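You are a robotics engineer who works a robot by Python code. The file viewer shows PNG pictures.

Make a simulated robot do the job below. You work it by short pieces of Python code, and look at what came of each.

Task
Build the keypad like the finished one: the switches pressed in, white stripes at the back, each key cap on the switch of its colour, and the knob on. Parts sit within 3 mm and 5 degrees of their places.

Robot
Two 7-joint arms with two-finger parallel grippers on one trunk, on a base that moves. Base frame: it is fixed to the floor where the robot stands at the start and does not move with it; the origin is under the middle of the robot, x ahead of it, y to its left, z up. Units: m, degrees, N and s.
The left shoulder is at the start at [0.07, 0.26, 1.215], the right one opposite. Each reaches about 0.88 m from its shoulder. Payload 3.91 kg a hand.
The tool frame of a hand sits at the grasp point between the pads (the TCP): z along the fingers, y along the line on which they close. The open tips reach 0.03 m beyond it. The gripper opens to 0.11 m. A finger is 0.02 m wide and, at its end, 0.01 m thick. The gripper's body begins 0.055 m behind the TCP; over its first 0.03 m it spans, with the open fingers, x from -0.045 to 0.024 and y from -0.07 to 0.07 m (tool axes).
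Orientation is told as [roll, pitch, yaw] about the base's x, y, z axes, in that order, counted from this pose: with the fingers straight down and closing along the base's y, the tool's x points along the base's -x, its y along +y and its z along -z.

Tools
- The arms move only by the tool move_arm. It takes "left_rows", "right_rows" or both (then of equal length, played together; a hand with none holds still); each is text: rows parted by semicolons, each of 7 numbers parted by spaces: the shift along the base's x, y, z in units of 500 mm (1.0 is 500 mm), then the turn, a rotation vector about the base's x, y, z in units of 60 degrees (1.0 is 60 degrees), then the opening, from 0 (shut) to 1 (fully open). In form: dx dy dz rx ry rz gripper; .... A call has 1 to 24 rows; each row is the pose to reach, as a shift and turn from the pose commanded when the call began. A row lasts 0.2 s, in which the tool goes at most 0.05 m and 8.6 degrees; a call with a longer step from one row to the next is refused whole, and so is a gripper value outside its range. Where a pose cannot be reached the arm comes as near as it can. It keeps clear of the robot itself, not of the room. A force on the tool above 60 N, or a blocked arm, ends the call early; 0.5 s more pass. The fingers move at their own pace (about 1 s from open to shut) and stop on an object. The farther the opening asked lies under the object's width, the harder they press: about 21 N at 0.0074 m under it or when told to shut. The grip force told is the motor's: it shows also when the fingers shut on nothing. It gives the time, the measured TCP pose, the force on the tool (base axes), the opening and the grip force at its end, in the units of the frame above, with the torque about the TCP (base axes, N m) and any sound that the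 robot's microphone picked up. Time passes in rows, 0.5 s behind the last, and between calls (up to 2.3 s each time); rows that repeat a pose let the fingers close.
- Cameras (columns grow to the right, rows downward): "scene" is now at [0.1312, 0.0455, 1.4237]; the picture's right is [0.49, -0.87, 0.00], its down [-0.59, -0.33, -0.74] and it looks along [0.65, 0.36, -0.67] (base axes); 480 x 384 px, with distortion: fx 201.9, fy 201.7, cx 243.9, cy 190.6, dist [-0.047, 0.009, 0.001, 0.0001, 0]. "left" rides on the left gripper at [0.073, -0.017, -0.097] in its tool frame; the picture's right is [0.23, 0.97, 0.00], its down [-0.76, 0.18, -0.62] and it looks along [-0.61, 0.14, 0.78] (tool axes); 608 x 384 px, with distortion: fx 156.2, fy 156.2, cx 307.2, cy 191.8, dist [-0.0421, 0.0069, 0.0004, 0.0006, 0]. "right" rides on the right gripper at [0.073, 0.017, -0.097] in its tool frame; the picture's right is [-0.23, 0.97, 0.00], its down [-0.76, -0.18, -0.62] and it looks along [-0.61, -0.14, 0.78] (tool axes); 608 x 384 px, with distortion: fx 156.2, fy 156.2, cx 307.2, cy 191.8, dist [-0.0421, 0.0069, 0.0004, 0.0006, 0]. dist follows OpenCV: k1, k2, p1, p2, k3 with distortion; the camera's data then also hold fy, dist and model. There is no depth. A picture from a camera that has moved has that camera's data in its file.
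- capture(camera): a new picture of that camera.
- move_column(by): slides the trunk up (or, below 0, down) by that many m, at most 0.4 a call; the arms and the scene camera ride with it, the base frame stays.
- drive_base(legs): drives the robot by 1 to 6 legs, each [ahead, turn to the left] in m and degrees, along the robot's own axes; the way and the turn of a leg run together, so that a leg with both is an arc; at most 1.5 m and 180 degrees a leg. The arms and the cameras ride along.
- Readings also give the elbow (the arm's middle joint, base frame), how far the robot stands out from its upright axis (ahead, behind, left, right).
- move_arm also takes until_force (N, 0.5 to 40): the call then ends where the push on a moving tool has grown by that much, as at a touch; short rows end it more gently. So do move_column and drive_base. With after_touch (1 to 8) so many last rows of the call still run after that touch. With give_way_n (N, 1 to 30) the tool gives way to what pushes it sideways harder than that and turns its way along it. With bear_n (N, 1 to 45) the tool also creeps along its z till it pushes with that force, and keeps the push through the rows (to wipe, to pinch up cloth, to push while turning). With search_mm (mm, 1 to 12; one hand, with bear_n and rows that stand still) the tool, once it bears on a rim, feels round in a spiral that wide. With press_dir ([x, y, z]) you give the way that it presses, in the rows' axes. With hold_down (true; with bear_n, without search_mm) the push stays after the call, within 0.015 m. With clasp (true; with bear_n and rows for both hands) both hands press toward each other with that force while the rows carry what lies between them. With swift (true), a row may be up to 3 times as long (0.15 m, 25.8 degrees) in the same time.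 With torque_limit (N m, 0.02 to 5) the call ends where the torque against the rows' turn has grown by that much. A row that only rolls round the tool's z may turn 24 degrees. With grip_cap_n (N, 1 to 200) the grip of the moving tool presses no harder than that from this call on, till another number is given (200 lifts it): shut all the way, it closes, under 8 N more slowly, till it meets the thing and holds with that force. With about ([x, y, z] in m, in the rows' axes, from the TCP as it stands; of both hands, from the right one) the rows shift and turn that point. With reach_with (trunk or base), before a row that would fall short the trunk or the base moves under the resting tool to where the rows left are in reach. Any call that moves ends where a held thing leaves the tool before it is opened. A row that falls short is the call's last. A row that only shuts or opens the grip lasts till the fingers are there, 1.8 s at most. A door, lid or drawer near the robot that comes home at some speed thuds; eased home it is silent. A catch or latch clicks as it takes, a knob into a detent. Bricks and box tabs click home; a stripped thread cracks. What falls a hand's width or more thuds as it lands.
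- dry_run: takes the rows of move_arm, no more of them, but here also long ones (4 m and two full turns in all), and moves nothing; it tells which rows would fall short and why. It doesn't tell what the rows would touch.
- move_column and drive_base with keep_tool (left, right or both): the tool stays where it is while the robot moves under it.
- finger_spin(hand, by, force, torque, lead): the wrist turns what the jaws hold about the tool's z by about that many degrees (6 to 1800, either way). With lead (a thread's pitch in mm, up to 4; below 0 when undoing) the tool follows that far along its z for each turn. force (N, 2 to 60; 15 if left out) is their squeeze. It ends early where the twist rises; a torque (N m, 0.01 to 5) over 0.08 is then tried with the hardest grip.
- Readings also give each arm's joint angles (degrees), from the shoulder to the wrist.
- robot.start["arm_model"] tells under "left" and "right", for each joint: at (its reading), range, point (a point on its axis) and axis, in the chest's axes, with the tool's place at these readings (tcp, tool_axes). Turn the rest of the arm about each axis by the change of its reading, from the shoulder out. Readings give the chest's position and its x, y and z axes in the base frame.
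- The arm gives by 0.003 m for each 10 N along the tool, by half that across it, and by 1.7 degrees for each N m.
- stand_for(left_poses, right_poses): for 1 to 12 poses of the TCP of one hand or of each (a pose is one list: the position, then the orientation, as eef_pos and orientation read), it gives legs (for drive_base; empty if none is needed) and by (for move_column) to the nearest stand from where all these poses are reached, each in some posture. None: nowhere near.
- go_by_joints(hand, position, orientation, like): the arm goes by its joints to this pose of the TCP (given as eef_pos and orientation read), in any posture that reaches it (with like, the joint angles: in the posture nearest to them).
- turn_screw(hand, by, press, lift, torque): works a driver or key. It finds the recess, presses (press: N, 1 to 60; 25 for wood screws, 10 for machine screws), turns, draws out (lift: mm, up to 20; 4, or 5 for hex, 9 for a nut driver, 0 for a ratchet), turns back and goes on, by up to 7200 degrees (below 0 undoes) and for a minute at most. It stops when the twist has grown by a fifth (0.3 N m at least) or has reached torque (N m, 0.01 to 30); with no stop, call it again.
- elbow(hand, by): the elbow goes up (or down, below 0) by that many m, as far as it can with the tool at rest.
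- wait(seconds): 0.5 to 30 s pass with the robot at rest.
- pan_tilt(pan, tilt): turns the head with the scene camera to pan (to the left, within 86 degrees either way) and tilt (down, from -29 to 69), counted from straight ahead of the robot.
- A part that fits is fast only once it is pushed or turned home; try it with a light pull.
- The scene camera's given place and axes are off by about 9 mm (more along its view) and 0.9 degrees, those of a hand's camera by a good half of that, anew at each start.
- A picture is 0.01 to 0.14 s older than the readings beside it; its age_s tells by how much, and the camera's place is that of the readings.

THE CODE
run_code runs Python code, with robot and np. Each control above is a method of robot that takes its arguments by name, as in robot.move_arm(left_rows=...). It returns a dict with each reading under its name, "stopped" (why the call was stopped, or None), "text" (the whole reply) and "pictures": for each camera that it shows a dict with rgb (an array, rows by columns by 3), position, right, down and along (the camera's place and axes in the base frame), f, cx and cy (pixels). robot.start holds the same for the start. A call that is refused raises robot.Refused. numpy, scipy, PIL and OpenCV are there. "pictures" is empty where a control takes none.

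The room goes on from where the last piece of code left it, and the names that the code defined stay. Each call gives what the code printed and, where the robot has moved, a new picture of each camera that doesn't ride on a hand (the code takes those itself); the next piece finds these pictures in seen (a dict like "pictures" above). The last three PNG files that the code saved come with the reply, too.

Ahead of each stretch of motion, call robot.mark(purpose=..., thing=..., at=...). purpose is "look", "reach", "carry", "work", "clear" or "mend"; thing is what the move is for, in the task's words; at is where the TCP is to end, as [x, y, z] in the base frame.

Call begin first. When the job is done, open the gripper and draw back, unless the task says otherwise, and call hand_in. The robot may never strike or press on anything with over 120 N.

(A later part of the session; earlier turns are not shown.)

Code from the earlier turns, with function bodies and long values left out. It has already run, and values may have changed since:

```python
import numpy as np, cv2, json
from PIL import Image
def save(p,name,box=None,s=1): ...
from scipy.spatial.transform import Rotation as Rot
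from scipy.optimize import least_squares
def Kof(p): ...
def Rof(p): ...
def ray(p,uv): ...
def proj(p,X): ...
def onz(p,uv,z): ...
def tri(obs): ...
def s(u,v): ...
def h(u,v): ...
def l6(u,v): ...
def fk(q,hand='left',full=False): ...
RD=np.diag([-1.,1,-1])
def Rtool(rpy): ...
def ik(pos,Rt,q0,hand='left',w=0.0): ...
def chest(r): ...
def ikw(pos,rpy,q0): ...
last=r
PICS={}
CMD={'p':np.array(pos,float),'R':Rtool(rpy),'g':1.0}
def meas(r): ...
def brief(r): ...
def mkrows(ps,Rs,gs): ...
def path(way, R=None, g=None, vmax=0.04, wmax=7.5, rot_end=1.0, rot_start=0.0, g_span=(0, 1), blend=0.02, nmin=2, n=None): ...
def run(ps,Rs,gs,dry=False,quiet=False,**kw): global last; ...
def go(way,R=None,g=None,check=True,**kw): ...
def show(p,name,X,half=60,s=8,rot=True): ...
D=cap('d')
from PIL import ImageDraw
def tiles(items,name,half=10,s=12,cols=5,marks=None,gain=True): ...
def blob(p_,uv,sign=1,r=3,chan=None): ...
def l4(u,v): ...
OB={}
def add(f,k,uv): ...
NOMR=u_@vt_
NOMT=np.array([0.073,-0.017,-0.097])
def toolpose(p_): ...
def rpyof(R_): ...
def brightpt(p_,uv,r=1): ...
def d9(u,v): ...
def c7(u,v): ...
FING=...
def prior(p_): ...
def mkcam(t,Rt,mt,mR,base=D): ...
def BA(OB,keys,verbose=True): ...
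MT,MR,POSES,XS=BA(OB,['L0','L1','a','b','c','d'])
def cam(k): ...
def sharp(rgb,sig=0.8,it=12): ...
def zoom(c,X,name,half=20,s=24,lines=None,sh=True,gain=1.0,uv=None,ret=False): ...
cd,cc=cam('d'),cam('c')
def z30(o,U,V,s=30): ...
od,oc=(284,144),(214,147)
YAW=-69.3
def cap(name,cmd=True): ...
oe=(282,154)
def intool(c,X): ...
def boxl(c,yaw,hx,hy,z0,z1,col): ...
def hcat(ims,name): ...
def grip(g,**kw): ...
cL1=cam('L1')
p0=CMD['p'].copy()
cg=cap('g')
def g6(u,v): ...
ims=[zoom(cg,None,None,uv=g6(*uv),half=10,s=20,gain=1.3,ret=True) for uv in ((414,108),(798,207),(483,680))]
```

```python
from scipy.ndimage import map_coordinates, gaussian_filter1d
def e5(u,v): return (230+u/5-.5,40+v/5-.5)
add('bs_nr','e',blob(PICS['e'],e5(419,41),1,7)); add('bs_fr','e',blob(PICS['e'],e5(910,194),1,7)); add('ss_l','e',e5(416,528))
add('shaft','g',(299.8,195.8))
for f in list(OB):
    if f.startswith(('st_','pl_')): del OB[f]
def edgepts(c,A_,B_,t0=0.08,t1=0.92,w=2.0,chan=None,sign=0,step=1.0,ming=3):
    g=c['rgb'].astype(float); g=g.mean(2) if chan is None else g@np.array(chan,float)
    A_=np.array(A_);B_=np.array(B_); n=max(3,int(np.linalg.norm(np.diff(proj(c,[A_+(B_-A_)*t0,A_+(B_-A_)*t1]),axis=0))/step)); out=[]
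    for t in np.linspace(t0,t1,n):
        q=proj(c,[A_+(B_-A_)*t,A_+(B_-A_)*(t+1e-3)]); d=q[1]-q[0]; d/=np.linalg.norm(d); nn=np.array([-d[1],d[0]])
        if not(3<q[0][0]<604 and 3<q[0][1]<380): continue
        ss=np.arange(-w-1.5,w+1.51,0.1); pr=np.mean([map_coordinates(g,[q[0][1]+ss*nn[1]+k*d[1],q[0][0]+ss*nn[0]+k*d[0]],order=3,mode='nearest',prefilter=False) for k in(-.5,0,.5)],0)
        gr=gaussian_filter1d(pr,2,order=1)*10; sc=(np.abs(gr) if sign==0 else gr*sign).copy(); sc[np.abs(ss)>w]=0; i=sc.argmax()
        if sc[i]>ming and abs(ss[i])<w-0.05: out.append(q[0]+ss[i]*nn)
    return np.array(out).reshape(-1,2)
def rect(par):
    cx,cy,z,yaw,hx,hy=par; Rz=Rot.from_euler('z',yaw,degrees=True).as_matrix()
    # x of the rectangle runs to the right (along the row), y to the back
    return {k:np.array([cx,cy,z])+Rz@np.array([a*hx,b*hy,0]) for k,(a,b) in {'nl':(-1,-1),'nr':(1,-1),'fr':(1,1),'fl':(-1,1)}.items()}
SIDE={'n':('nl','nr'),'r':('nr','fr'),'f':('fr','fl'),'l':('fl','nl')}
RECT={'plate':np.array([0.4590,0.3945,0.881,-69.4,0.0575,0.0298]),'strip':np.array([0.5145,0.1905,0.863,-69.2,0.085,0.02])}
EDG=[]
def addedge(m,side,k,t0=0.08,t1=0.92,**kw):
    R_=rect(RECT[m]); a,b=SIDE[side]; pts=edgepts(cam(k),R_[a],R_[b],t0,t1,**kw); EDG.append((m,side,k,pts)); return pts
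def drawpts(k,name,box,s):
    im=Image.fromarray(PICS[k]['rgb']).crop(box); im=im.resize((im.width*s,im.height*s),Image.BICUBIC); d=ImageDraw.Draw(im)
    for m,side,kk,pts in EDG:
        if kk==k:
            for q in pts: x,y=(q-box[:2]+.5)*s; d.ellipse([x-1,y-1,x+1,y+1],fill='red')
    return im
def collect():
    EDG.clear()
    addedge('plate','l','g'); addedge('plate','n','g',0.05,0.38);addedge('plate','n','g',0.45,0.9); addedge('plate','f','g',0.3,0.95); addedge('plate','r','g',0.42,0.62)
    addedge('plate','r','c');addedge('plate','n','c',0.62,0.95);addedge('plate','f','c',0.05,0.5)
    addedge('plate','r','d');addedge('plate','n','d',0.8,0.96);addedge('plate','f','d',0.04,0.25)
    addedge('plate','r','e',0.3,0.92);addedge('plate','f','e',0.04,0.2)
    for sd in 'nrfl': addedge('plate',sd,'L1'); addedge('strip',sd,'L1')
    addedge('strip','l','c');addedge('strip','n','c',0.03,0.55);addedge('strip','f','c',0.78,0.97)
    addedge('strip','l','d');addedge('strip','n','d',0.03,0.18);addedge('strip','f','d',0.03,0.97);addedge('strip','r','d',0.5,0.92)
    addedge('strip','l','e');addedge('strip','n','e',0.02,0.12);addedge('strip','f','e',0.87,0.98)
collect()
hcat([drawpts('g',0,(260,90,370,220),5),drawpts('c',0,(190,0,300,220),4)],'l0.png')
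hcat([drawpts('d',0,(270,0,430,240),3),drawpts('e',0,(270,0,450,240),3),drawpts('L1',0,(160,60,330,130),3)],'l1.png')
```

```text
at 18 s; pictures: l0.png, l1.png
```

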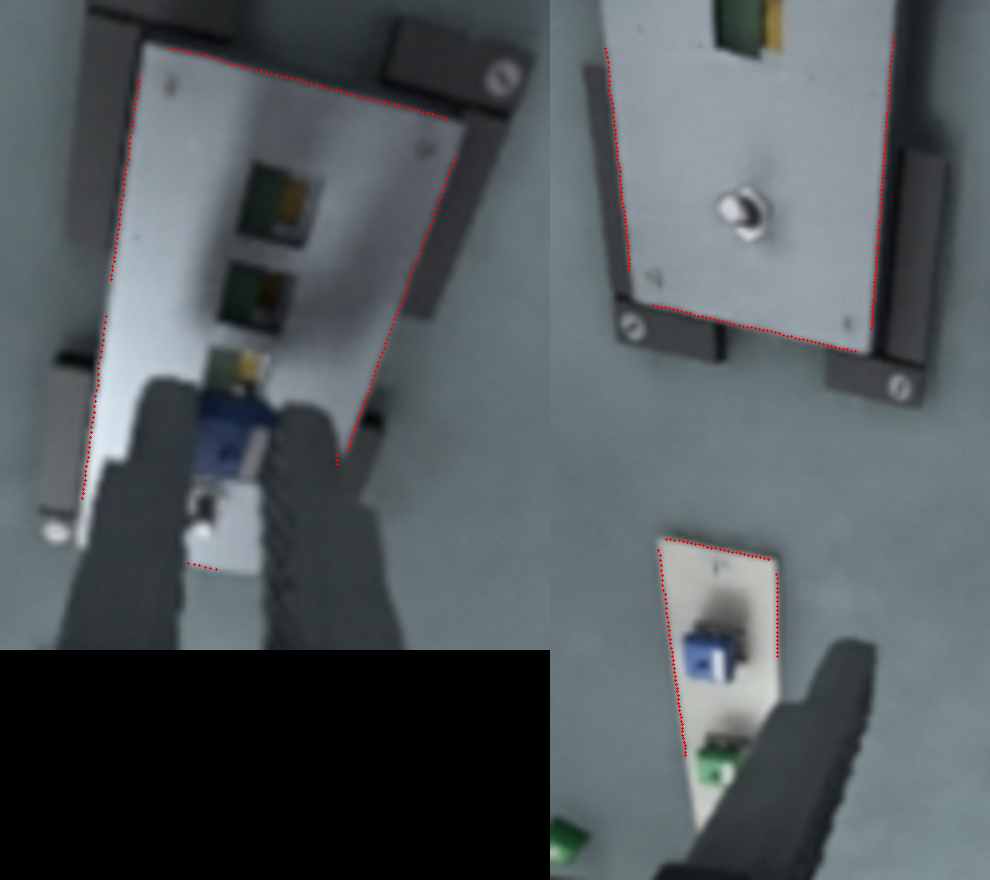

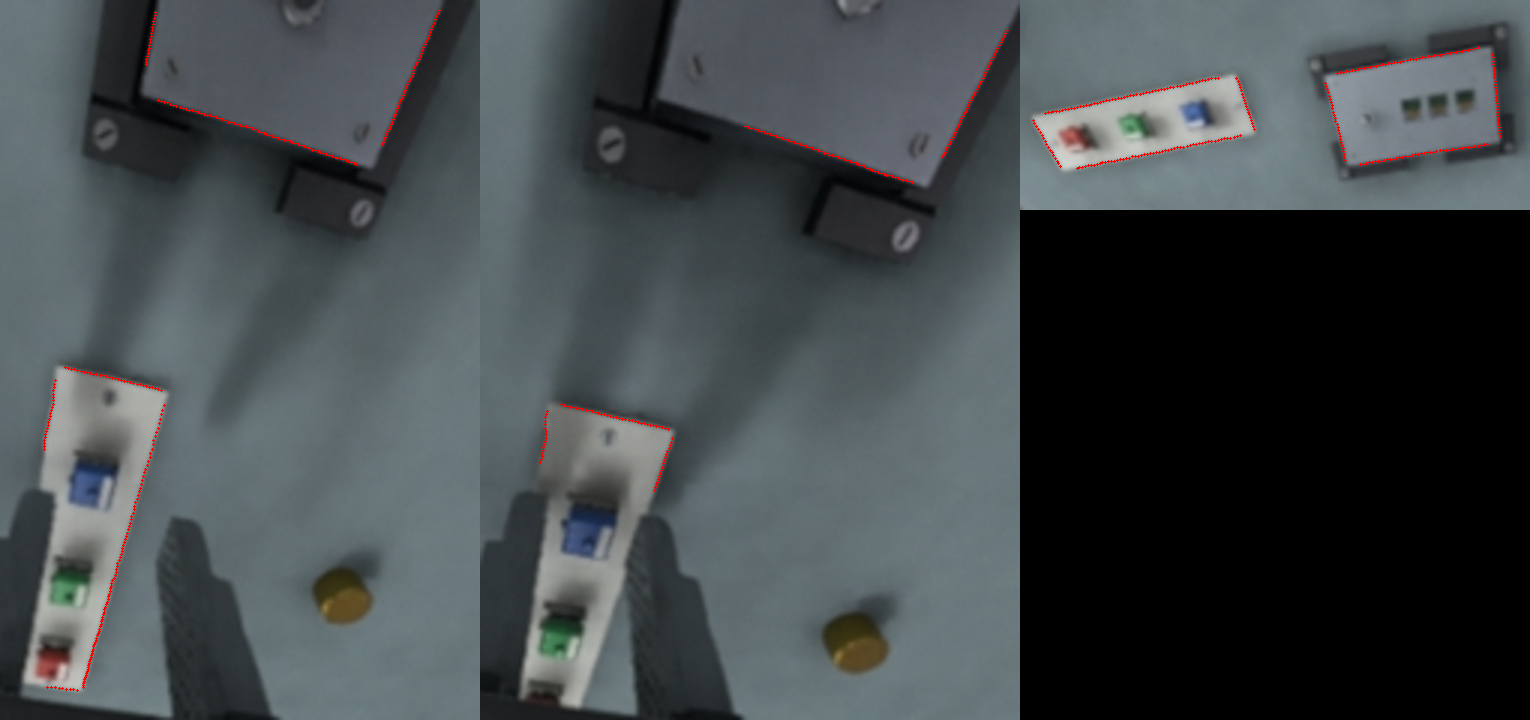

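```python
def undist(pts):
    return cv2.undistortPointsIter(np.array(pts,float).reshape(-1,1,2),Kof(D),np.array(D['dist'],float),None,None,(3,100,1e-10)).reshape(-1,2)
def two(pts):
    n=undist(pts)
    for it in range(2):
        m=n.mean(0); u,s_,vt=np.linalg.svd(n-m,full_matrices=False); d=(n-m)@vt[1]*156.2
        keep=np.abs(d)<max(0.25,2*d.std()); n=n[keep]
    m=n.mean(0); u,s_,vt=np.linalg.svd(n-m,full_matrices=False); t=(n-m)@vt[0]; sd=t.std()
    return np.array([m-vt[0]*sd,m+vt[0]*sd])
def linedist(c,A_,B_,n2):
    Rc=np.array([c['right'],c['down'],c['along']]); a=Rc@(A_-c['position']); b=Rc@(B_-c['position'])
    l=np.cross(a,b); l/=np.hypot(l[0],l[1]); return (n2@l[:2]+l[2])*156.2
def BA2(keys,verbose=True,psd=0.45):
    global MT,MR,POSES,XS
    feats=[f for f in OB if sum(k in keys for k in OB[f])>=2]
    pri={k:prior(PICS[k]) for k in keys}
    X0=[tri([(cam(k),uv) for k,uv in OB[f].items() if k in keys])[0] for f in feats]
    E=[(m,side,k,two(pts)) for m,side,k,pts in EDG if k in keys and len(pts)>=4]
    nk=len(keys); nf=len(feats); rk=list(RECT); o=10+6*nk; o2=o+3*nf
    def unpack(x):
        mt=NOMT+x[:3]*1e-3; mR=Rot.from_rotvec(np.radians(x[3:6])).as_matrix()@NOMR
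        poses={k:(pri[k][0]+x[10+6*i:13+6*i]*1e-3,Rot.from_rotvec(np.radians(x[13+6*i:16+6*i])).as_matrix()@pri[k][1]) for i,k in enumerate(keys)}
        Xs={f:X0[i]+x[o+3*i:o+3+3*i]*1e-3 for i,f in enumerate(feats)}
        Rs={m:RECT[m]+x[o2+6*i:o2+6*i+6]*np.array([1e-3,1e-3,1e-3,1,1e-3,1e-3]) for i,m in enumerate(rk)}
        return mt,mR,poses,Xs,Rs
    def res(x,det=False):
        mt,mR,poses,Xs,Rs=unpack(x); out=[x[:3]/5,x[3:6]/0.5,x[6:10]/np.array([0.7,0.5,0.7,0.2])]; D_={}
        cams={k:mkcam(*poses[k],mt,mR) for k in keys}
        for i,k in enumerate(keys): out+= [x[10+6*i:13+6*i]/(psd if k!='L0' else 1.0),x[13+6*i:16+6*i]/0.06]
        for f in feats:
            for k,uv in OB[f].items():
                if k in keys:
                    e=proj(cams[k],Xs[f])[0]-uv; out.append(e/0.25); D_[f+' '+k]=e.round(2)
        RR={m:rect(Rs[m]) for m in rk}
        for m,side,k,n2 in E:
            a,b=SIDE[side]; e=linedist(cams[k],RR[m][a],RR[m][b],n2)-x[9]; out.append(e/0.15); D_[m+side+' '+k]=e.round(2)
        c0=mkcam(np.zeros(3),np.eye(3),mt,mR)
        for w,sx,sy,uv in FING:
            e=proj(c0,[sx*(0.01+x[6]*1e-3),sy*(w/2+x[7]*1e-3),0.03+x[8]*1e-3])[0]-uv; out.append(e/(0.4 if sx>0 else 0.8)); D_['fing %.3f %d %d'%(w,sx,sy)]=e.round(2)
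        return D_ if det else np.concatenate(out)
    r=least_squares(res,np.zeros(o2+6*len(rk)),loss='soft_l1',f_scale=2)
    cov=np.linalg.inv(r.jac.T@r.jac); sd=np.sqrt(np.diag(cov))
    print('mount',r.x[:10].round(2),'sd',sd[:10].round(2),'cost',round(r.cost,1),len(r.fun),len(r.x))
    MT,MR,P_,XS,Rs=unpack(r.x); POSES.update(P_)
    if verbose:
        for i,k in enumerate(keys): print(k,r.x[10+6*i:16+6*i].round(2),POSES[k][0].round(4))
        print({k:v.tolist() for k,v in res(r.x,True).items() if np.abs(v).max()>0.35})
        for i,f in enumerate(feats): print(f,XS[f].round(4),sd[o+3*i:o+3+3*i].round(1))
    for i,m in enumerate(rk): print(m,Rs[m].round(4),sd[o2+6*i:o2+6*i+6].round(2))
    RECT.update(Rs)
KEYS=['L0','L1','a','b','c','d','e','g']
BA2(KEYS)
cg=cam('g'); og=(286,119); zp=RECT['plate'][2]
def inplate(X):
    P_=RECT['plate']; return (Rot.from_euler('z',-P_[3],degrees=True).apply(np.array(X)-P_[:3])*1000).round(2)
for nm,uv in [('s3 nl',(435,52)),('s3 fl',(705,110)),('s3 nr',(378,322)),('s3 fr',(632,385)),('s2 nl',(355,412)),('s2 fl',(602,465)),('s2 nr',(305,637)),('s2 fr',(543,690)),('s1 nl',(283,720)),('s1 fl',(535,762))]:
    X=onz(cg,z30(og,*uv,18),zp); print(nm,inplate(X),intool(cg,X))
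print('shaft',inplate(XS['shaft']))
```

```text
mount [ 8.32  0.49 -1.76  0.22 -0.07  0.41 -0.42  0.92 -0.07  0.04] sd [0.41 0.29 0.74 0.09 0.08 0.08 0.27 0.21 0.65 0.07] cost 35.1 214 103
L0 [-0.02  0.37  0.8   0.01 -0.01  0.01] [0.3776 0.4361 1.165 ]
L1 [-0.06 -0.06 -0.25  0.01  0.04 -0.03] [0.4883 0.4357 1.1648]
a [ 0.12 -0.5   0.16 -0.04 -0.02 -0.01] [0.7202 0.3593 1.1304]
b [-0.15  0.34 -0.05  0.    0.   -0.01] [0.9049 0.3351 0.9539]
c [ 0.32 -0.27  0.17  0.   -0.01 -0.01] [0.5749 0.3137 0.9708]
d [-0.29 -0.03  0.08 -0.02  0.    0.03] [0.5033 0.2382 0.9311]
e [ 0.25  0.32  0.    0.01 -0.   -0.01] [0.4959 0.2383 0.9062]
g [-0.18  0.09 -0.27 -0.01  0.01  0.03] [0.4587 0.3925 0.9339]
{'bs_nr L0': [-0.36, -0.1], 'bs_fl L1': [0.46, 0.93], 'bs_fl g': [-0.38, 0.05], 'fing 0.110 -1 1': [0.45, -0.05], 'fing 0.036 -1 1': [-0.11, 0.67]}
bs_nr [0.448  0.3207 0.8704] [0.3 0.4 0.9]
bs_nl [0.402  0.4424 0.8723] [0.4 0.4 1.9]
bs_fl [0.4705 0.4679 0.8669] [1.6 0.5 4.7]
bs_fr [0.515  0.3461 0.8711] [0.4 0.4 1. ]
ss_l [0.4855 0.2653 0.8684] [0.6 0.9 2.5]
rcap [0.7454 0.3976 0.8724] [0.9 0.4 1.2]
fB [0.8494 0.3195 0.9011] [1.5 0.5 1.8]
fR [0.851  0.3008 0.9024] [2.3 0.4 2.5]
fG [0.8523 0.2828 0.9041] [3.6 0.9 3.8]
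bcap [0.4181 0.4898 0.8755] [0.6 0.8 3.2]
shaft [0.4707 0.3616 0.8949] [0.4 0.4 1. ]
plate [ 4.58600e-01  3.94400e-01  8.81900e-01 -6.93358e+01  5.76000e-02
  2.92000e-02] [0.33 0.35 0.88 0.11 0.14 0.1 ]
strip [ 5.13900e-01  1.91100e-01  8.63800e-01 -6.93382e+01  8.42000e-02
  1.94000e-02] [0.47 0.64 0.95 0.12 0.3  0.12]
s3 nl [-43.09  -7.18   0.  ] [44.8 -6.5 52.1]
s3 fl [-43.43   7.     0.  ] [45.2  7.7 52.1]
s3 nr [-28.97  -6.99   0.  ] [30.7 -6.3 52.1]
s3 fr [-28.69   7.24   0.  ] [30.4  7.9 52.1]
s2 nl [-23.85  -7.14   0.  ] [25.6 -6.4 52.1]
s2 fl [-23.97   6.84   0.  ] [25.7  7.5 52.1]
s2 nr [-10.25  -7.11   0.  ] [12.  -6.4 52.1]
s2 fr [-10.09   7.09   0.  ] [11.8  7.8 52.1]
s1 nl [-4.83 -7.31  0.  ] [ 6.6 -6.6 52.1]
s1 fl [-5.49  7.8   0.  ] [ 7.2  8.5 52.1]
shaft [34.93 -0.21 13.03]
at 18 s; pictures: none, as the robot has not moved
```

```python
cc,cd,ce=cam('c'),cam('d'),cam('e')
def instrip(X):
    P_=RECT['strip']; return (Rot.from_euler('z',-P_[3],degrees=True).apply(np.array(X)-P_[:3])*1000).round(2)
def stripe(c,uv,r=7):
    # centroid and axis of the white stripe
    a=c['rgb'].astype(float); u0,v0=np.round(uv).astype(int); yy,xx=np.mgrid[v0-r:v0+r+1,u0-r:u0+r+1]
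    return a[yy,xx]
for nm,a,b,c_ in [('stripe left end',(660,448),(540,455),(608,432)),('stripe right end',(598,775),(548,705),(548,640)),('top near-left',(325,385),(275,400),(345,392)),('top near-right',(262,712),(300,668),(300,606)),('top far-left',(745,455),(603,468),(662,440)),('top far-right',(675,800),(600,712),(612,662)),('stem dark',(505,590),(430,577),(487,530))]:
    X,e=tri([(cd,z30(od,*a)),(cc,z30(oc,*b)),(ce,z30(oe,*c_,20))]); print(nm,X.round(4),intool(ce,X),instrip(X),e)
# edge profiles along tool x through the middle of the switch, on the plane of its top
def prof(c,zt,y,xs,frame=None):
    fr=frame or c; X=fr['tcp']+(fr['Rt']@np.array([xs,np.full_like(xs,y),np.full_like(xs,zt)])*1e-3).T
    q=proj(c,X); return np.stack([map_coordinates(c['rgb'][...,i].astype(float),[q[:,1],q[:,0]],order=3) for i in range(3)],1)
import matplotlib; matplotlib.use('Agg'); import matplotlib.pyplot as plt
xs=np.arange(-14,18,0.1)
fig,ax=plt.subplots(2,1,figsize=(12,9))
for nm,c_,fr in (('c',cc,ce),('d',cd,ce),('e',ce,ce),('g',cg,cg)):
    for j,ys in enumerate(((-5,-4,-3),(4.5,5,5.5))):
        P_=np.mean([prof(c_,25.3,y,xs,fr) for y in ys],0); ax[j].plot(xs,P_[:,2 if j==0 else 0],label=nm)
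for a in ax: a.grid(); a.legend(); a.set_xticks(range(-14,18))
plt.savefig('t0.png')
```

```text
stripe left end [0.4983 0.2451 0.8805] [ 5.5  4.7 25.8] [-56.01   4.5   16.62] [array([0.1, 0.2]), array([-0.1,  0.1]), array([-0. , -0.4])]
stripe right end [0.5027 0.2337 0.8817] [-6.8  4.8 24.5] [-43.77   4.6   17.88] [array([-0.2, -0.2]), array([ 0.1, -0.1]), array([0.1, 0.3])]
top near-left [0.4872 0.2403 0.8797] [ 4.8 -7.4 26.6] [-55.4   -7.63  15.86] [array([-0.2,  0.1]), array([-0.1,  0.4]), array([ 0.3, -0.7])]
top near-right [0.4918 0.2281 0.8802] [-8.2 -7.3 26. ] [-42.37  -7.56  16.38] [array([-0.1,  0.1]), array([-0. , -0.1]), array([ 0.1, -0. ])]
top far-left [0.5009 0.2462 0.8804] [ 5.6  7.5 25.8] [-56.14   7.29  16.56] [array([-0.1,  0.3]), array([-0.1, -0. ]), array([ 0.2, -0.3])]
top far-right [0.5052 0.2354 0.8832] [-6.1  7.7 23. ] [-44.45   7.51  19.33] [array([-0. , -0.4]), array([0. , 0.2]), array([-0. ,  0.1])]
stem dark [0.4961 0.2383 0.8826] [-0.2  0.3 23.6] [-5.039e+01  4.000e-02  1.879e+01] [array([-0. ,  0.2]), array([-0. , -0.2]), array([ 0.1, -0. ])]
Traceback (most recent call last):
  File "code24", line 15, in <module>
    import matplotlib; matplotlib.use('Agg'); import matplotlib.pyplot as plt
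    ^^^^^^^^^^^^^^^^^
ModuleNotFoundError: No module named 'matplotlib'
at 18 s; pictures: none, as the robot has not moved
```

```python
def ortho(c,org,Rf,hx=14,hy=12,s=14,sh=True,gain=1.3,grid=2,label=''):
    # rectified view on the plane through org; image right = frame x, image up = frame y
    xs=(np.arange(int(2*hx*s))+.5)/s-hx; ys=hy-(np.arange(int(2*hy*s))+.5)/s
    XX,YY=np.meshgrid(xs,ys); P_=np.array(org)+(np.stack([XX.ravel(),YY.ravel(),0*XX.ravel()],1)*1e-3)@Rf.T
    q=proj(c,P_).astype(np.float32); a=sharp(c['rgb']) if sh else c['rgb']
    o=cv2.remap(a,q[:,0].reshape(XX.shape),q[:,1].reshape(XX.shape),cv2.INTER_CUBIC)
    im=Image.fromarray(np.clip(o*float(gain),0,255).astype(np.uint8)); d=ImageDraw.Draw(im)
    for x in range(-int(hx),int(hx)+1):
        if x%grid==0:
            d.text(((x+hx)*s-3,0),str(x),fill='yellow')
            for y in range(-int(hy),int(hy)+1):
                if y%grid==0:
                    X_,Y_=(x+hx)*s,(hy-y)*s; d.rectangle([X_-.5,Y_-.5,X_+.5,Y_+.5],fill='red' if (x==0 or y==0) else 'yellow')
    for y in range(-int(hy),int(hy)+1):
        if y%grid==0: d.text((0,(hy-y)*s-5),str(y),fill='yellow')
    d.text((20,14),label,fill='cyan')
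    return im
def RZ(y): return Rot.from_euler('z',y,degrees=True).as_matrix()
def toolplane(c,zt): return c['tcp']+c['Rt']@np.array([0,0,zt*1e-3]), c['Rt']@RD
def grid(ims,name,cols):
    w=max(i.width for i in ims)+4;h_=max(i.height for i in ims)+4
    out=Image.new('RGB',(w*cols,h_*((len(ims)+cols-1)//cols)),'white')
    for i,im in enumerate(ims): out.paste(im,((i%cols)*w,(i//cols)*h_))
    out.save(name)
grid([ortho(c_,*toolplane(fr,25.3),s=20,label=nm) for nm,c_,fr in (('c',cc,ce),('d',cd,ce),('e',ce,ce),('g',cg,cg))],'t0.png',2)
```

```text
at 18 s; pictures: t0.png
```

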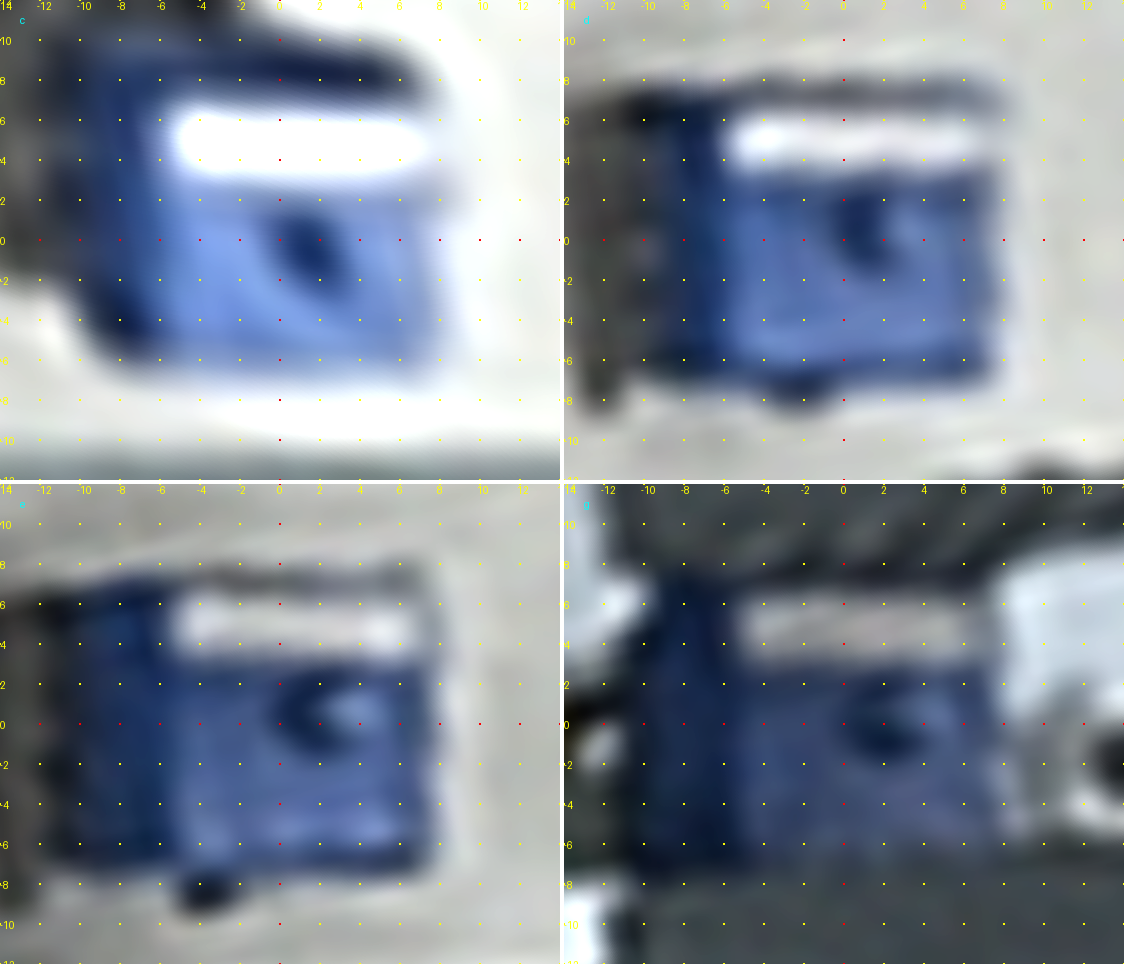

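```python
def plate2w(x,y,z=0):
    P_=RECT['plate']; return P_[:3]+RZ(P_[3])@np.array([x,y,z])*1e-3
SOCK={'blue':2.0,'red':-17.03,'green':-36.06}
tgt=plate2w(2.0-0.8,0,39.5); print(tgt, cg['tcp'], CMD['p'])
go([CMD['p']+(tgt-cg['tcp'])],vmax=0.006)
ch=cap('h')
def fitpose(k,sides=(('l',0.08,0.92),('n',0.05,0.35),('f',0.62,0.95)),socks=(),w=1.8,verbose=True,psd=0.45):
    # the hand's pose in picture k from the plate's edges, with the readings as a prior
    t0,R0_=prior(PICS[k]); POSES[k]=(t0,R0_); RR=rect(RECT['plate'])
    for it in range(2):
        c=cam(k); E=[]
        for side,a0,a1 in sides:
            a,b=SIDE[side]; pts=edgepts(c,RR[a],RR[b],a0,a1,w=w)
            if len(pts)>=4: E.append((RR[a],RR[b],two(pts),side,pts))
        def res(x):
            c=mkcam(t0+x[:3]*1e-3,Rot.from_rotvec(np.radians(x[3:])).as_matrix()@R0_,MT,MR)
            return np.concatenate([x[:3]/psd,x[3:]/0.06]+[(linedist(c,A_,B_,n2)-0.04)/0.15 for A_,B_,n2,_,_ in E])
        r=least_squares(res,np.zeros(6),loss='soft_l1',f_scale=2)
        POSES[k]=(t0+r.x[:3]*1e-3,Rot.from_rotvec(np.radians(r.x[3:])).as_matrix()@R0_)
    EDG[:]=[e for e in EDG if e[2]!=k]+[('plate',side,k,pts) for _,_,_,side,pts in E]
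    if verbose: print(k,'shift',r.x.round(2),'res px',(r.fun[6:]*.15).round(2),'tcp in plate',inplate(POSES[k][0]),'cmd in plate',inplate(PICS[k]['cmd'][0]) if PICS[k].get('cmd') else None,'rpy',rpyof(POSES[k][1]).round(2))
    return cam(k)
ch=fitpose('h',sides=(('l',0.08,0.92),('n',0.05,0.35),('n',0.45,0.85),('f',0.4,0.95)))
socklines=sum([boxl(plate2w(x,0),RECT['plate'][3],0.0071,0.0071,RECT['plate'][2],RECT['plate'][2],'red') for x in SOCK.values()],[])
hcat([drawpts('h',0,(260,90,370,220),5),zoom(ch,None,None,uv=(308,160),half=32,s=12,gain=1.5,lines=socklines,ret=True)],'l0.png')
```

```text
[0.45900429 0.39323233 0.92135524] [0.45866062 0.39245552 0.93392439] [0.4592 0.3927 0.934 ]
3 rows: every row is in reach
{'clock': 19.3, 'stopped': None, 'left_eef_pos': [0.4606, 0.3927, 0.9207], 'left_orientation': [-0.1, 0.1, -69.4], 'left_ft_force': [-1.0, -0.3, 0.3], 'left_wrist_torque': [0.01, -0.02, -0.01], 'left_grip_width': 0.0146, 'left_grip_force': 20.8, 'left_joint angles': [114.7, 63.4, -131.2, 136.0, -69.2, -5.5, 88.2]}
  >> left joints allow a turn about the tool's z of: [260.0, -80.0]
h cam-tcp [0.4587 0.3936 0.9209] read [0.4606 0.3927 0.9207] cmd [0.4595 0.3935 0.9214] rpy [-1.100e-01  5.000e-02 -6.937e+01]
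h shift [-0.75  0.11  0.87  0.01  0.01 -0.01] res px [ 0.04 -0.06 -0.07 -0.13  0.16 -0.18 -0.04 -0.13] tcp in plate [ 1.01 -0.09 40.01] cmd in plate [ 1.16  0.59 39.58] rpy [-1.100e-01  6.000e-02 -6.938e+01]
at 19 s; pictures: scene, l0.png
```

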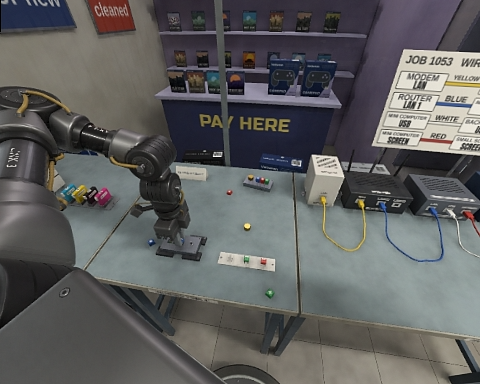

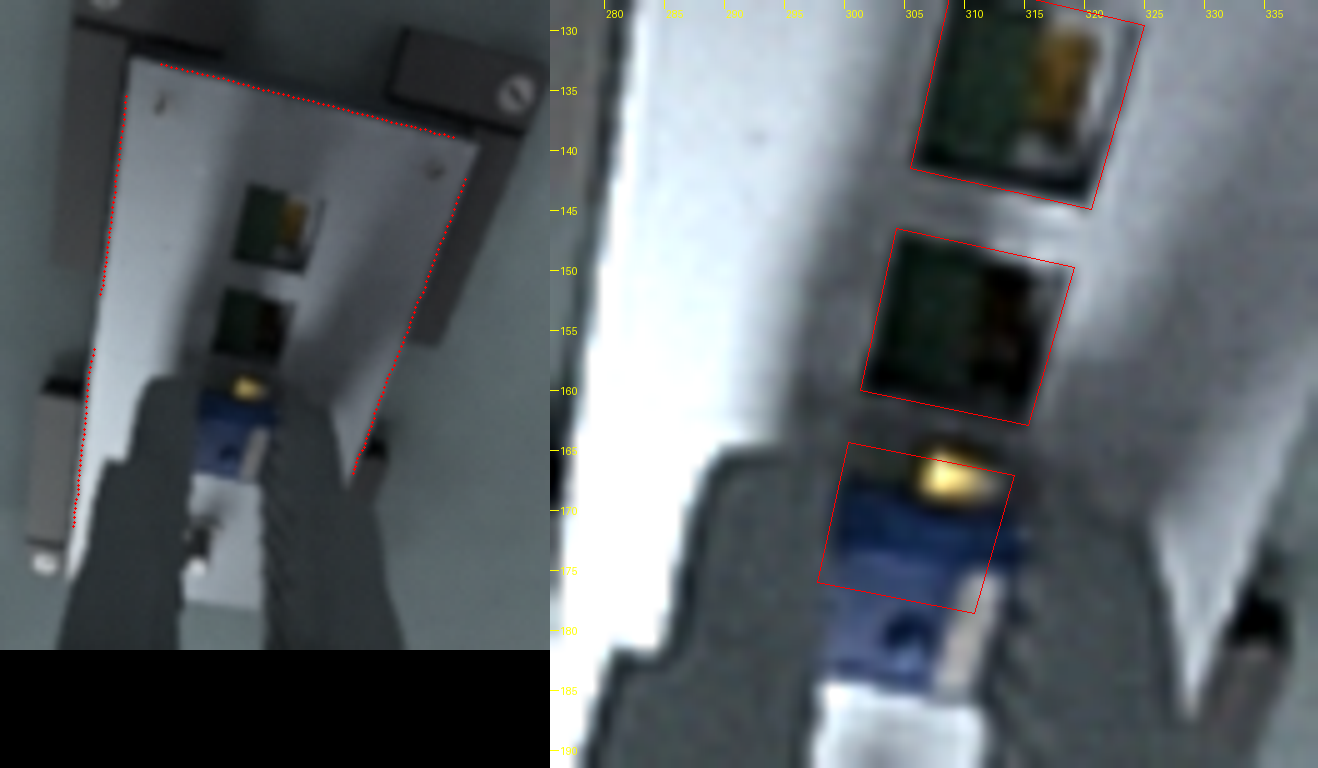

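```python
robot.mark(purpose='work',thing='blue switch',at=[float(x) for x in plate2w(1.2,0,31)])
def lin(p1,n,g=None,R=None):
    p0=CMD['p']; g=CMD['g'] if g is None else g
    return [p0+(np.array(p1)-p0)*(i+1)/n for i in range(n)],[CMD['R'] if R is None else R]*n,[g]*n
pre=CMD['p']+RZ(YAW)@np.array([0.15,0.05,0])*1e-3
r=run(*lin(pre+[0,0,-0.0095],7),until_force=6)
cap('i',cmd=False); ci=fitpose('i',sides=(('l',0.08,0.92),('n',0.05,0.35),('n',0.45,0.8),('f',0.45,0.95)))
zoom(ci,None,'l0.png',uv=(308,170),half=28,s=16,gain=1.8,lines=socklines)
```

```text
{'clock': 21.5, 'stopped': "stopped in row 7 (left hand): the force on the tool changed by as much as was asked; the commanded pose now lies on the row's line, as far along as the tool got", 'left_eef_pos': [0.4597, 0.3926, 0.9133], 'left_orientation': [-0.1, 0.1, -69.4], 'left_ft_force': [-0.5, -0.5, 1.4], 'left_wrist_torque': [0.01, 0.0, 0.01], 'left_grip_width': 0.0146, 'left_grip_force': 21.1, 'left_joint angles': [113.0, 63.2, -131.2, 135.3, -68.4, -6.8, 87.7]}
  >> left joints allow a turn about the tool's z of: [260.0, -80.0]
  >> heard: snap
  >> stopped in row 7 (left hand): the force on the tool changed by as much as was asked; the commanded pose now lies on the row's line, as far along as the tool got
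i cam-tcp [0.4598 0.3932 0.9134] read [0.4597 0.3926 0.9133] cmd [0.4597 0.3926 0.9133] rpy [ -0.1    0.08 -69.42]
i shift [-0.62  0.36  0.12  0.    0.    0.01] res px [-0.01 -0.03 -0.14  0.04  0.18 -0.14 -0.06  0.01] tcp in plate [ 1.23  0.11 31.61] cmd in plate None rpy [ -0.1    0.09 -69.41]
l0.png origin 280 142 scale 16
at 22 s; pictures: scene, l0.png
```

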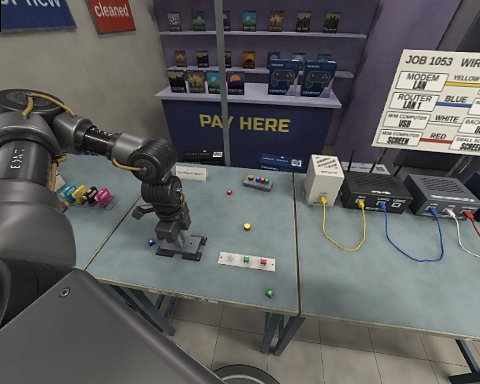

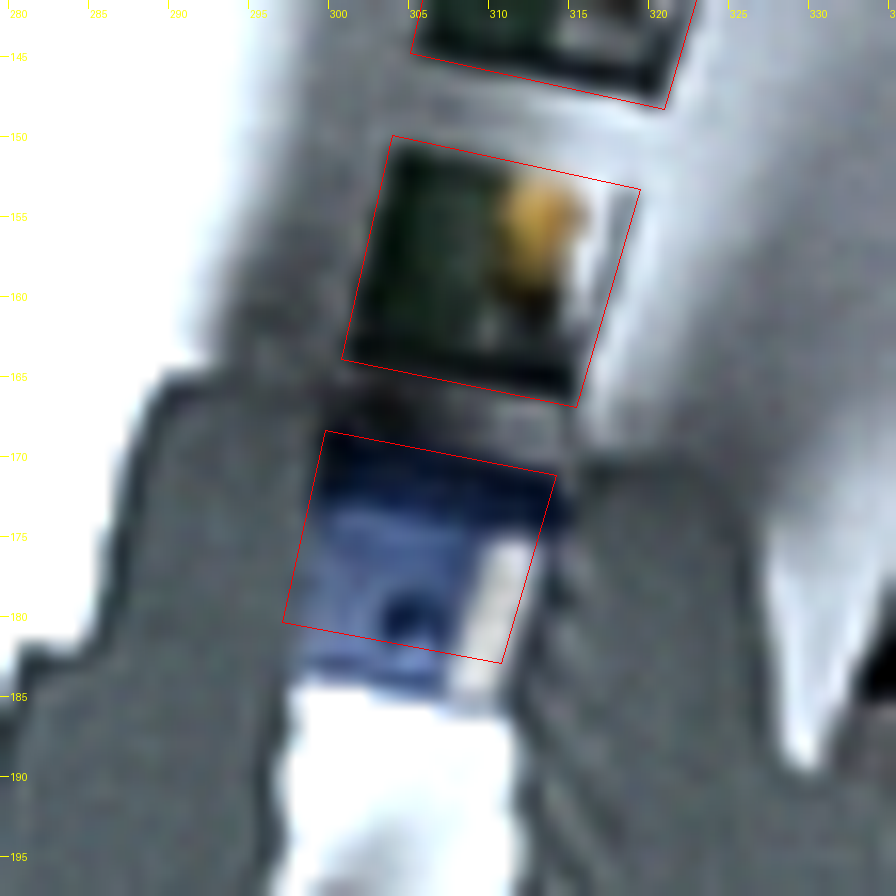

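```python
CMD['p']=np.array([pre[0],pre[1],0.9133])
def run(ps,Rs,gs,dry=False,quiet=False,**kw):
    global last
    if dry:
        idx=np.unique(np.linspace(0,len(ps)-1,min(24,len(ps))).round().astype(int))
        t=robot.dry_run(left_rows=mkrows([ps[i] for i in idx],[Rs[i] for i in idx],[gs[i] for i in idx]))['text']; print(len(ps),'rows:',t); return t
    for i in range(0,len(ps),24):
        r=robot.move_arm(left_rows=mkrows(ps[i:i+24],Rs[i:i+24],gs[i:i+24]),**kw); last=r
        j=min(i+24,len(ps))-1
        CMD['g']=float(gs[j])
        if r['stopped']:
            m=meas(r)[0]; a=CMD['p']; b=np.array(ps[j]); d=b-a
            if d@d>1e-10 and np.linalg.norm(np.cross(m-a,d))/np.linalg.norm(d)<0.003: CMD['p']=a+d*((m-a)@d)/(d@d)
            else: CMD['p']=m
            CMD['R']=Rs[j]; break
        if 'bear_n' in kw or 'give_way_n' in kw:
            CMD['p']=meas(r)[0]; CMD['R']=Rs[j]; break
        CMD['p']=np.array(ps[j]); CMD['R']=Rs[j]
    if not quiet: brief(r)
    return r
def rel(dzs,g=None,**kw):
    p0=CMD['p'].copy(); g=CMD['g'] if g is None else g
    return run([p0+[0,0,z*1e-3] for z in dzs],[CMD['R']]*len(dzs),[g]*len(dzs),**kw)
r=rel([-1.5,-3,-3.5,-3.5])
cap('j',cmd=False); cj=fitpose('j',sides=(('l',0.08,0.92),('n',0.05,0.35),('n',0.45,0.8),('f',0.45,0.95)))
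r=rel([2,4,4.8,4.8])
cap('k',cmd=False); ck=fitpose('k',sides=(('l',0.08,0.92),('n',0.05,0.35),('n',0.45,0.8),('f',0.45,0.95)))
grid([ortho(c_,*toolplane(c_,25.8),s=14,label=nm,gain=1.6) for nm,c_ in (('i',ci),('j',cj),('k',ck))],'t0.png',3)
```

```text
{'clock': 22.4, 'stopped': None, 'left_eef_pos': [0.4597, 0.3926, 0.9132], 'left_orientation': [-0.2, 0.1, -69.4], 'left_ft_force': [-2.4, 0.4, 7.8], 'left_wrist_torque': [0.01, 0.09, -0.01], 'left_grip_width': 0.0146, 'left_grip_force': 21.2, 'left_joint angles': [110.0, 64.2, -126.8, 135.0, -70.7, -6.7, 87.5]}
  >> left joints allow a turn about the tool's z of: [260.0, -80.0]
j cam-tcp [0.4599 0.3931 0.9134] read [0.4597 0.3926 0.9132] cmd [0.4596 0.3934 0.9098] rpy [ -0.18   0.1  -69.45]
j shift [-0.62  0.37  0.14  0.    0.    0.  ] res px [ 0.   -0.04 -0.14  0.04  0.18 -0.15 -0.04 -0.  ] tcp in plate [ 1.25  0.16 31.6 ] cmd in plate None rpy [ -0.18   0.1  -69.44]
{'clock': 23.4, 'stopped': None, 'left_eef_pos': [0.4595, 0.3932, 0.9142], 'left_orientation': [-0.2, 0.0, -69.4], 'left_ft_force': [-0.8, 0.5, -3.6], 'left_wrist_torque': [0.01, 0.01, 0.0], 'left_grip_width': 0.0146, 'left_grip_force': 21.6, 'left_joint angles': [110.2, 64.3, -126.7, 135.4, -70.9, -6.6, 87.8]}
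  >> left joints allow a turn about the tool's z of: [260.0, -80.0]
k cam-tcp [0.4587 0.3933 0.913 ] read [0.4595 0.3932 0.9142] cmd [0.4596 0.3934 0.9146] rpy [-1.400e-01 -2.000e-02 -6.948e+01]
k shift [-0.01  0.04 -0.08  0.    0.    0.02] res px [-0.01  0.01 -0.12  0.04  0.19 -0.05 -0.    0.02] tcp in plate [ 1.18  0.12 31.68] cmd in plate None rpy [-1.400e-01 -2.000e-02 -6.946e+01]
at 23 s; pictures: scene, t0.png
```

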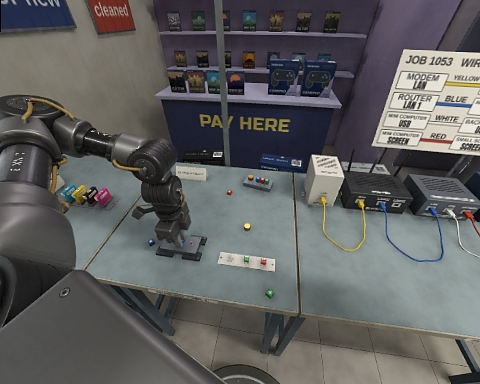

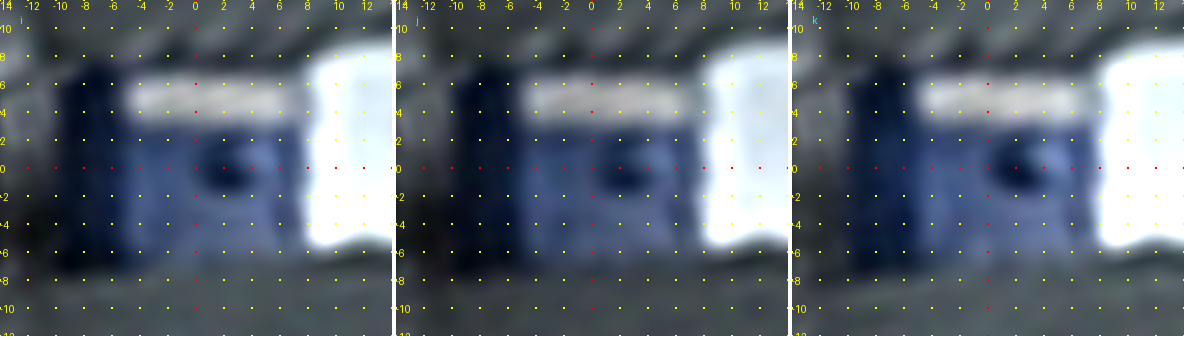

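```python
def strip2w(x,y,z=0):
    P_=RECT['strip']; return P_[:3]+RZ(P_[3])@np.array([x,y,z])*1e-3
def at(p_): return [round(float(x),4) for x in p_]
robot.mark(purpose='clear',thing='blue switch',at=at(CMD['p']+[0,0,0.03]))
grip(0.25,quiet=True)
gp=strip2w(50-0.9,0); gp[2]=0.9062
robot.mark(purpose='reach',thing='red switch',at=at(gp))
go([CMD['p']+[0,0,0.034],[gp[0],gp[1],0.948],[gp[0],gp[1],0.921]],vmax=0.035,blend=0.02)
cl=cap('l')
def swview(c,X,zt=0.8803,**kw): return ortho(c,[X[0],X[1],zt],RZ(YAW),**kw)
cl=cam('l')
hcat([swview(cl,strip2w(50,0),s=20,label='red'),zoom(cl,strip2w(50,0,15),None,half=40,s=7,ret=True)],'t0.png')
```

```text
12 rows: every row is in reach
{'clock': 27.1, 'stopped': None, 'left_eef_pos': [0.5303, 0.1448, 0.9209], 'left_orientation': [-0.2, 0.1, -69.2], 'left_ft_force': [-0.4, -0.8, -0.8], 'left_wrist_torque': [0.01, 0.0, -0.02], 'left_grip_width': 0.0278, 'left_grip_force': 0.0, 'left_joint angles': [103.4, 19.3, -115.7, 122.9, -65.5, -0.3, 121.3]}
  >> left joints allow a turn about the tool's z of: [290.0, -50.0]
l cam-tcp [0.5298 0.1452 0.9195] read [0.5303 0.1448 0.9209] cmd [0.5312 0.1452 0.921 ] rpy [-2.300e-01  5.000e-02 -6.928e+01]
at 27 s; pictures: scene, t0.png
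```

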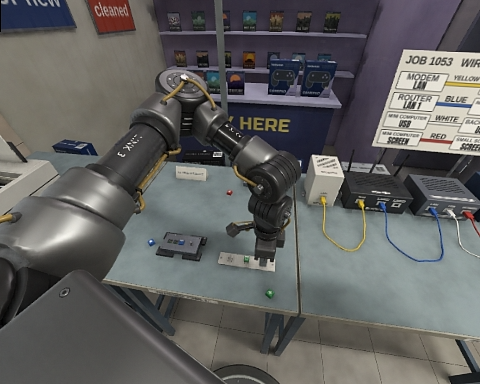

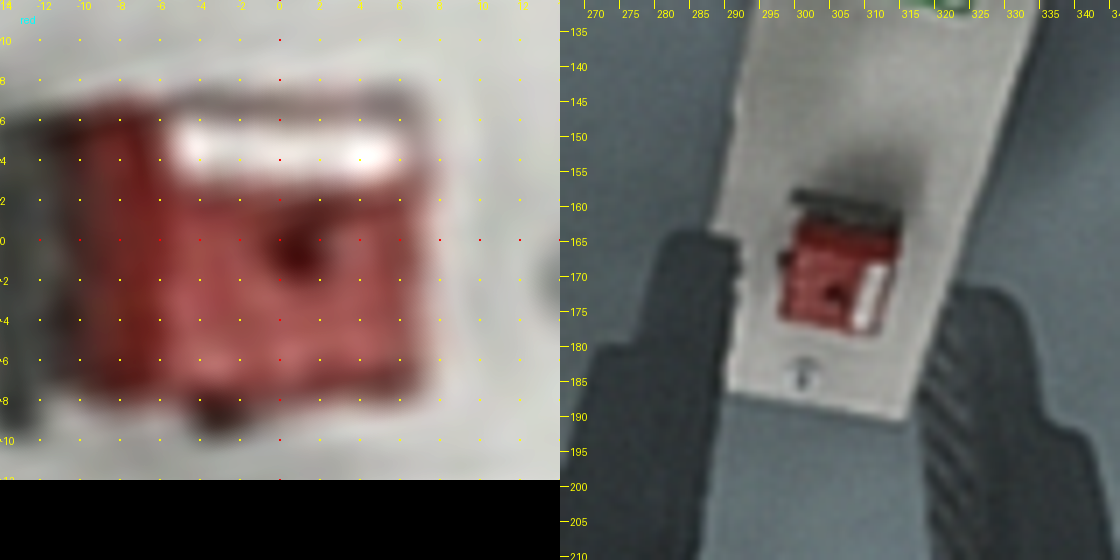

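```python
ctr=strip2w(50.4,-0.4); tgt=ctr+RZ(YAW)@np.array([-0.8,0,0])*1e-3; tgt[2]=0.9062
d=tgt-cl['tcp']; print(d.round(4))
go([CMD['p']+d],vmax=0.008,check=False,quiet=True)
cm=cap('m')
grip(0.0)
cn=cap('n')
grid([ortho(c_,*toolplane(c_,25.8),s=16,label=nm,gain=1.4) for nm,c_ in (('e',ce),('m',cm),('f',cam('f')),('n',cn))],'t0.png',2)
```

```text
[ 0.0006 -0.0005 -0.0143]
m cam-tcp [0.5301 0.1447 0.9065] read [0.5321 0.145  0.9068] cmd [0.5317 0.1447 0.9067] rpy [-1.800e-01  4.000e-02 -6.949e+01]
{'clock': 28.8, 'stopped': None, 'left_eef_pos': [0.5322, 0.145, 0.9065], 'left_orientation': [-0.1, 0.1, -69.5], 'left_ft_force': [-0.2, -0.4, 0.2], 'left_wrist_torque': [-0.05, 0.0, 0.04], 'left_grip_width': 0.0145, 'left_grip_force': 21.0, 'left_joint angles': [101.5, 18.8, -116.3, 121.7, -65.1, -2.0, 120.5]}
  >> left joints allow a turn about the tool's z of: [290.0, -50.0]
n cam-tcp [0.5303 0.1447 0.9062] read [0.5322 0.145  0.9065] cmd [0.5317 0.1447 0.9067] rpy [-1.800e-01  4.000e-02 -6.949e+01]
at 29 s; pictures: scene, t0.png
```

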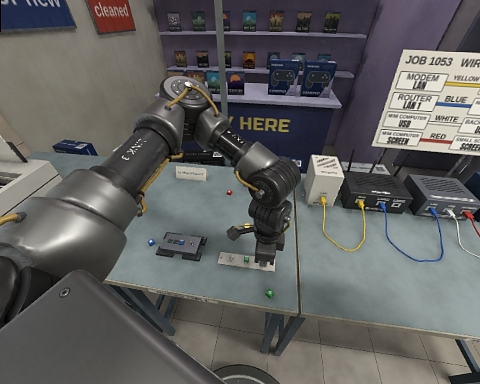

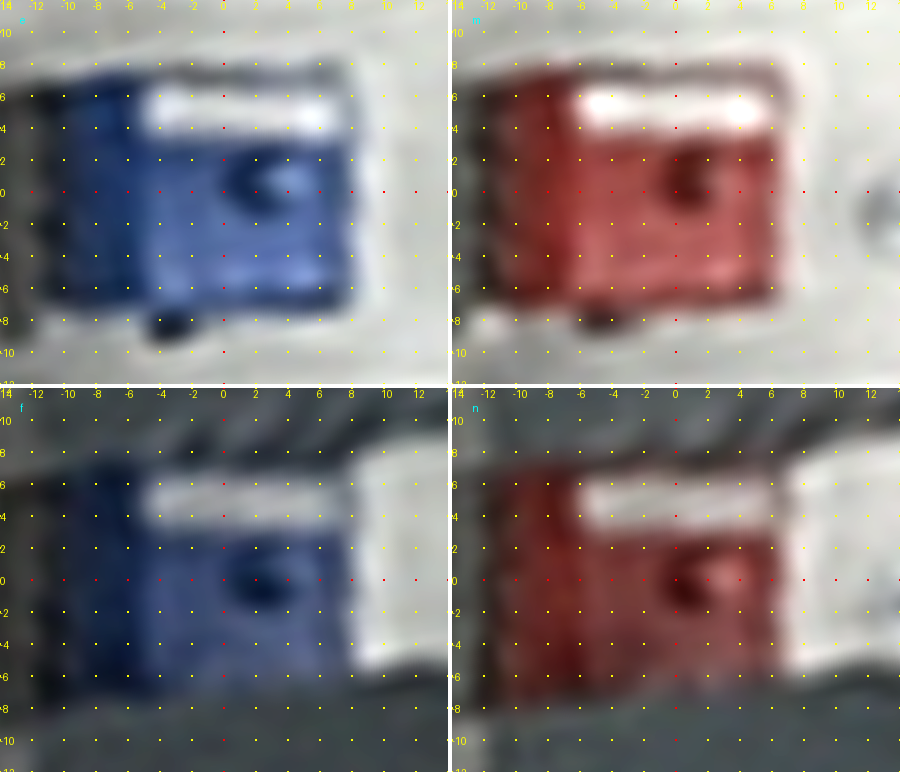

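```python
OFF=-0.3
hv=plate2w(SOCK['red']-OFF,0.5,40.5)
robot.mark(purpose='carry',thing='red switch',at=at(plate2w(SOCK['red']-OFF,0,31.6)))
p0=CMD['p'].copy()
go([p0+[0,0,0.046],[hv[0],hv[1],0.956],hv],vmax=0.035,blend=0.022)
cap('o'); SD=(('l',0.08,0.92),('n',0.05,0.3),('n',0.36,0.7),('f',0.55,0.95))
co=fitpose('o',sides=SD)
hcat([drawpts('o',0,(260,90,370,220),4),zoom(co,None,None,uv=(308,170),half=32,s=10,gain=1.5,lines=socklines,ret=True)],'l0.png')
grid([ortho(c_,*toolplane(c_,25.8),s=16,label=nm,gain=1.6) for nm,c_ in (('h',ch),('o',co))],'t0.png',2)
```

```text
13 rows: every row is in reach
{'clock': 31.9, 'stopped': None, 'left_eef_pos': [0.4532, 0.409, 0.9228], 'left_orientation': [-0.2, 0.1, -69.5], 'left_ft_force': [0.5, 0.2, -0.5], 'left_wrist_torque': [0.02, -0.04, 0.0], 'left_grip_width': 0.0145, 'left_grip_force': 21.4, 'left_joint angles': [111.8, 68.3, -125.3, 135.7, -74.0, -4.8, 84.9]}
  >> left joints allow a turn about the tool's z of: [250.0, -80.0]
o cam-tcp [0.4532 0.4093 0.9236] read [0.4532 0.409  0.9228] cmd [0.4531 0.4102 0.9224] rpy [-2.000e-01  6.000e-02 -6.951e+01]
o shift [-0.3  -0.2   0.4  -0.    0.    0.01] res px [-0.03  0.03 -0.14 -0.07  0.16 -0.05 -0.05 -0.03] tcp in plate [-1.598e+01 -4.000e-02  4.146e+01] cmd in plate [-16.73   0.5   40.5 ] rpy [-2.000e-01  6.000e-02 -6.949e+01]
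at 32 s; pictures: scene, l0.png, t0.png
```

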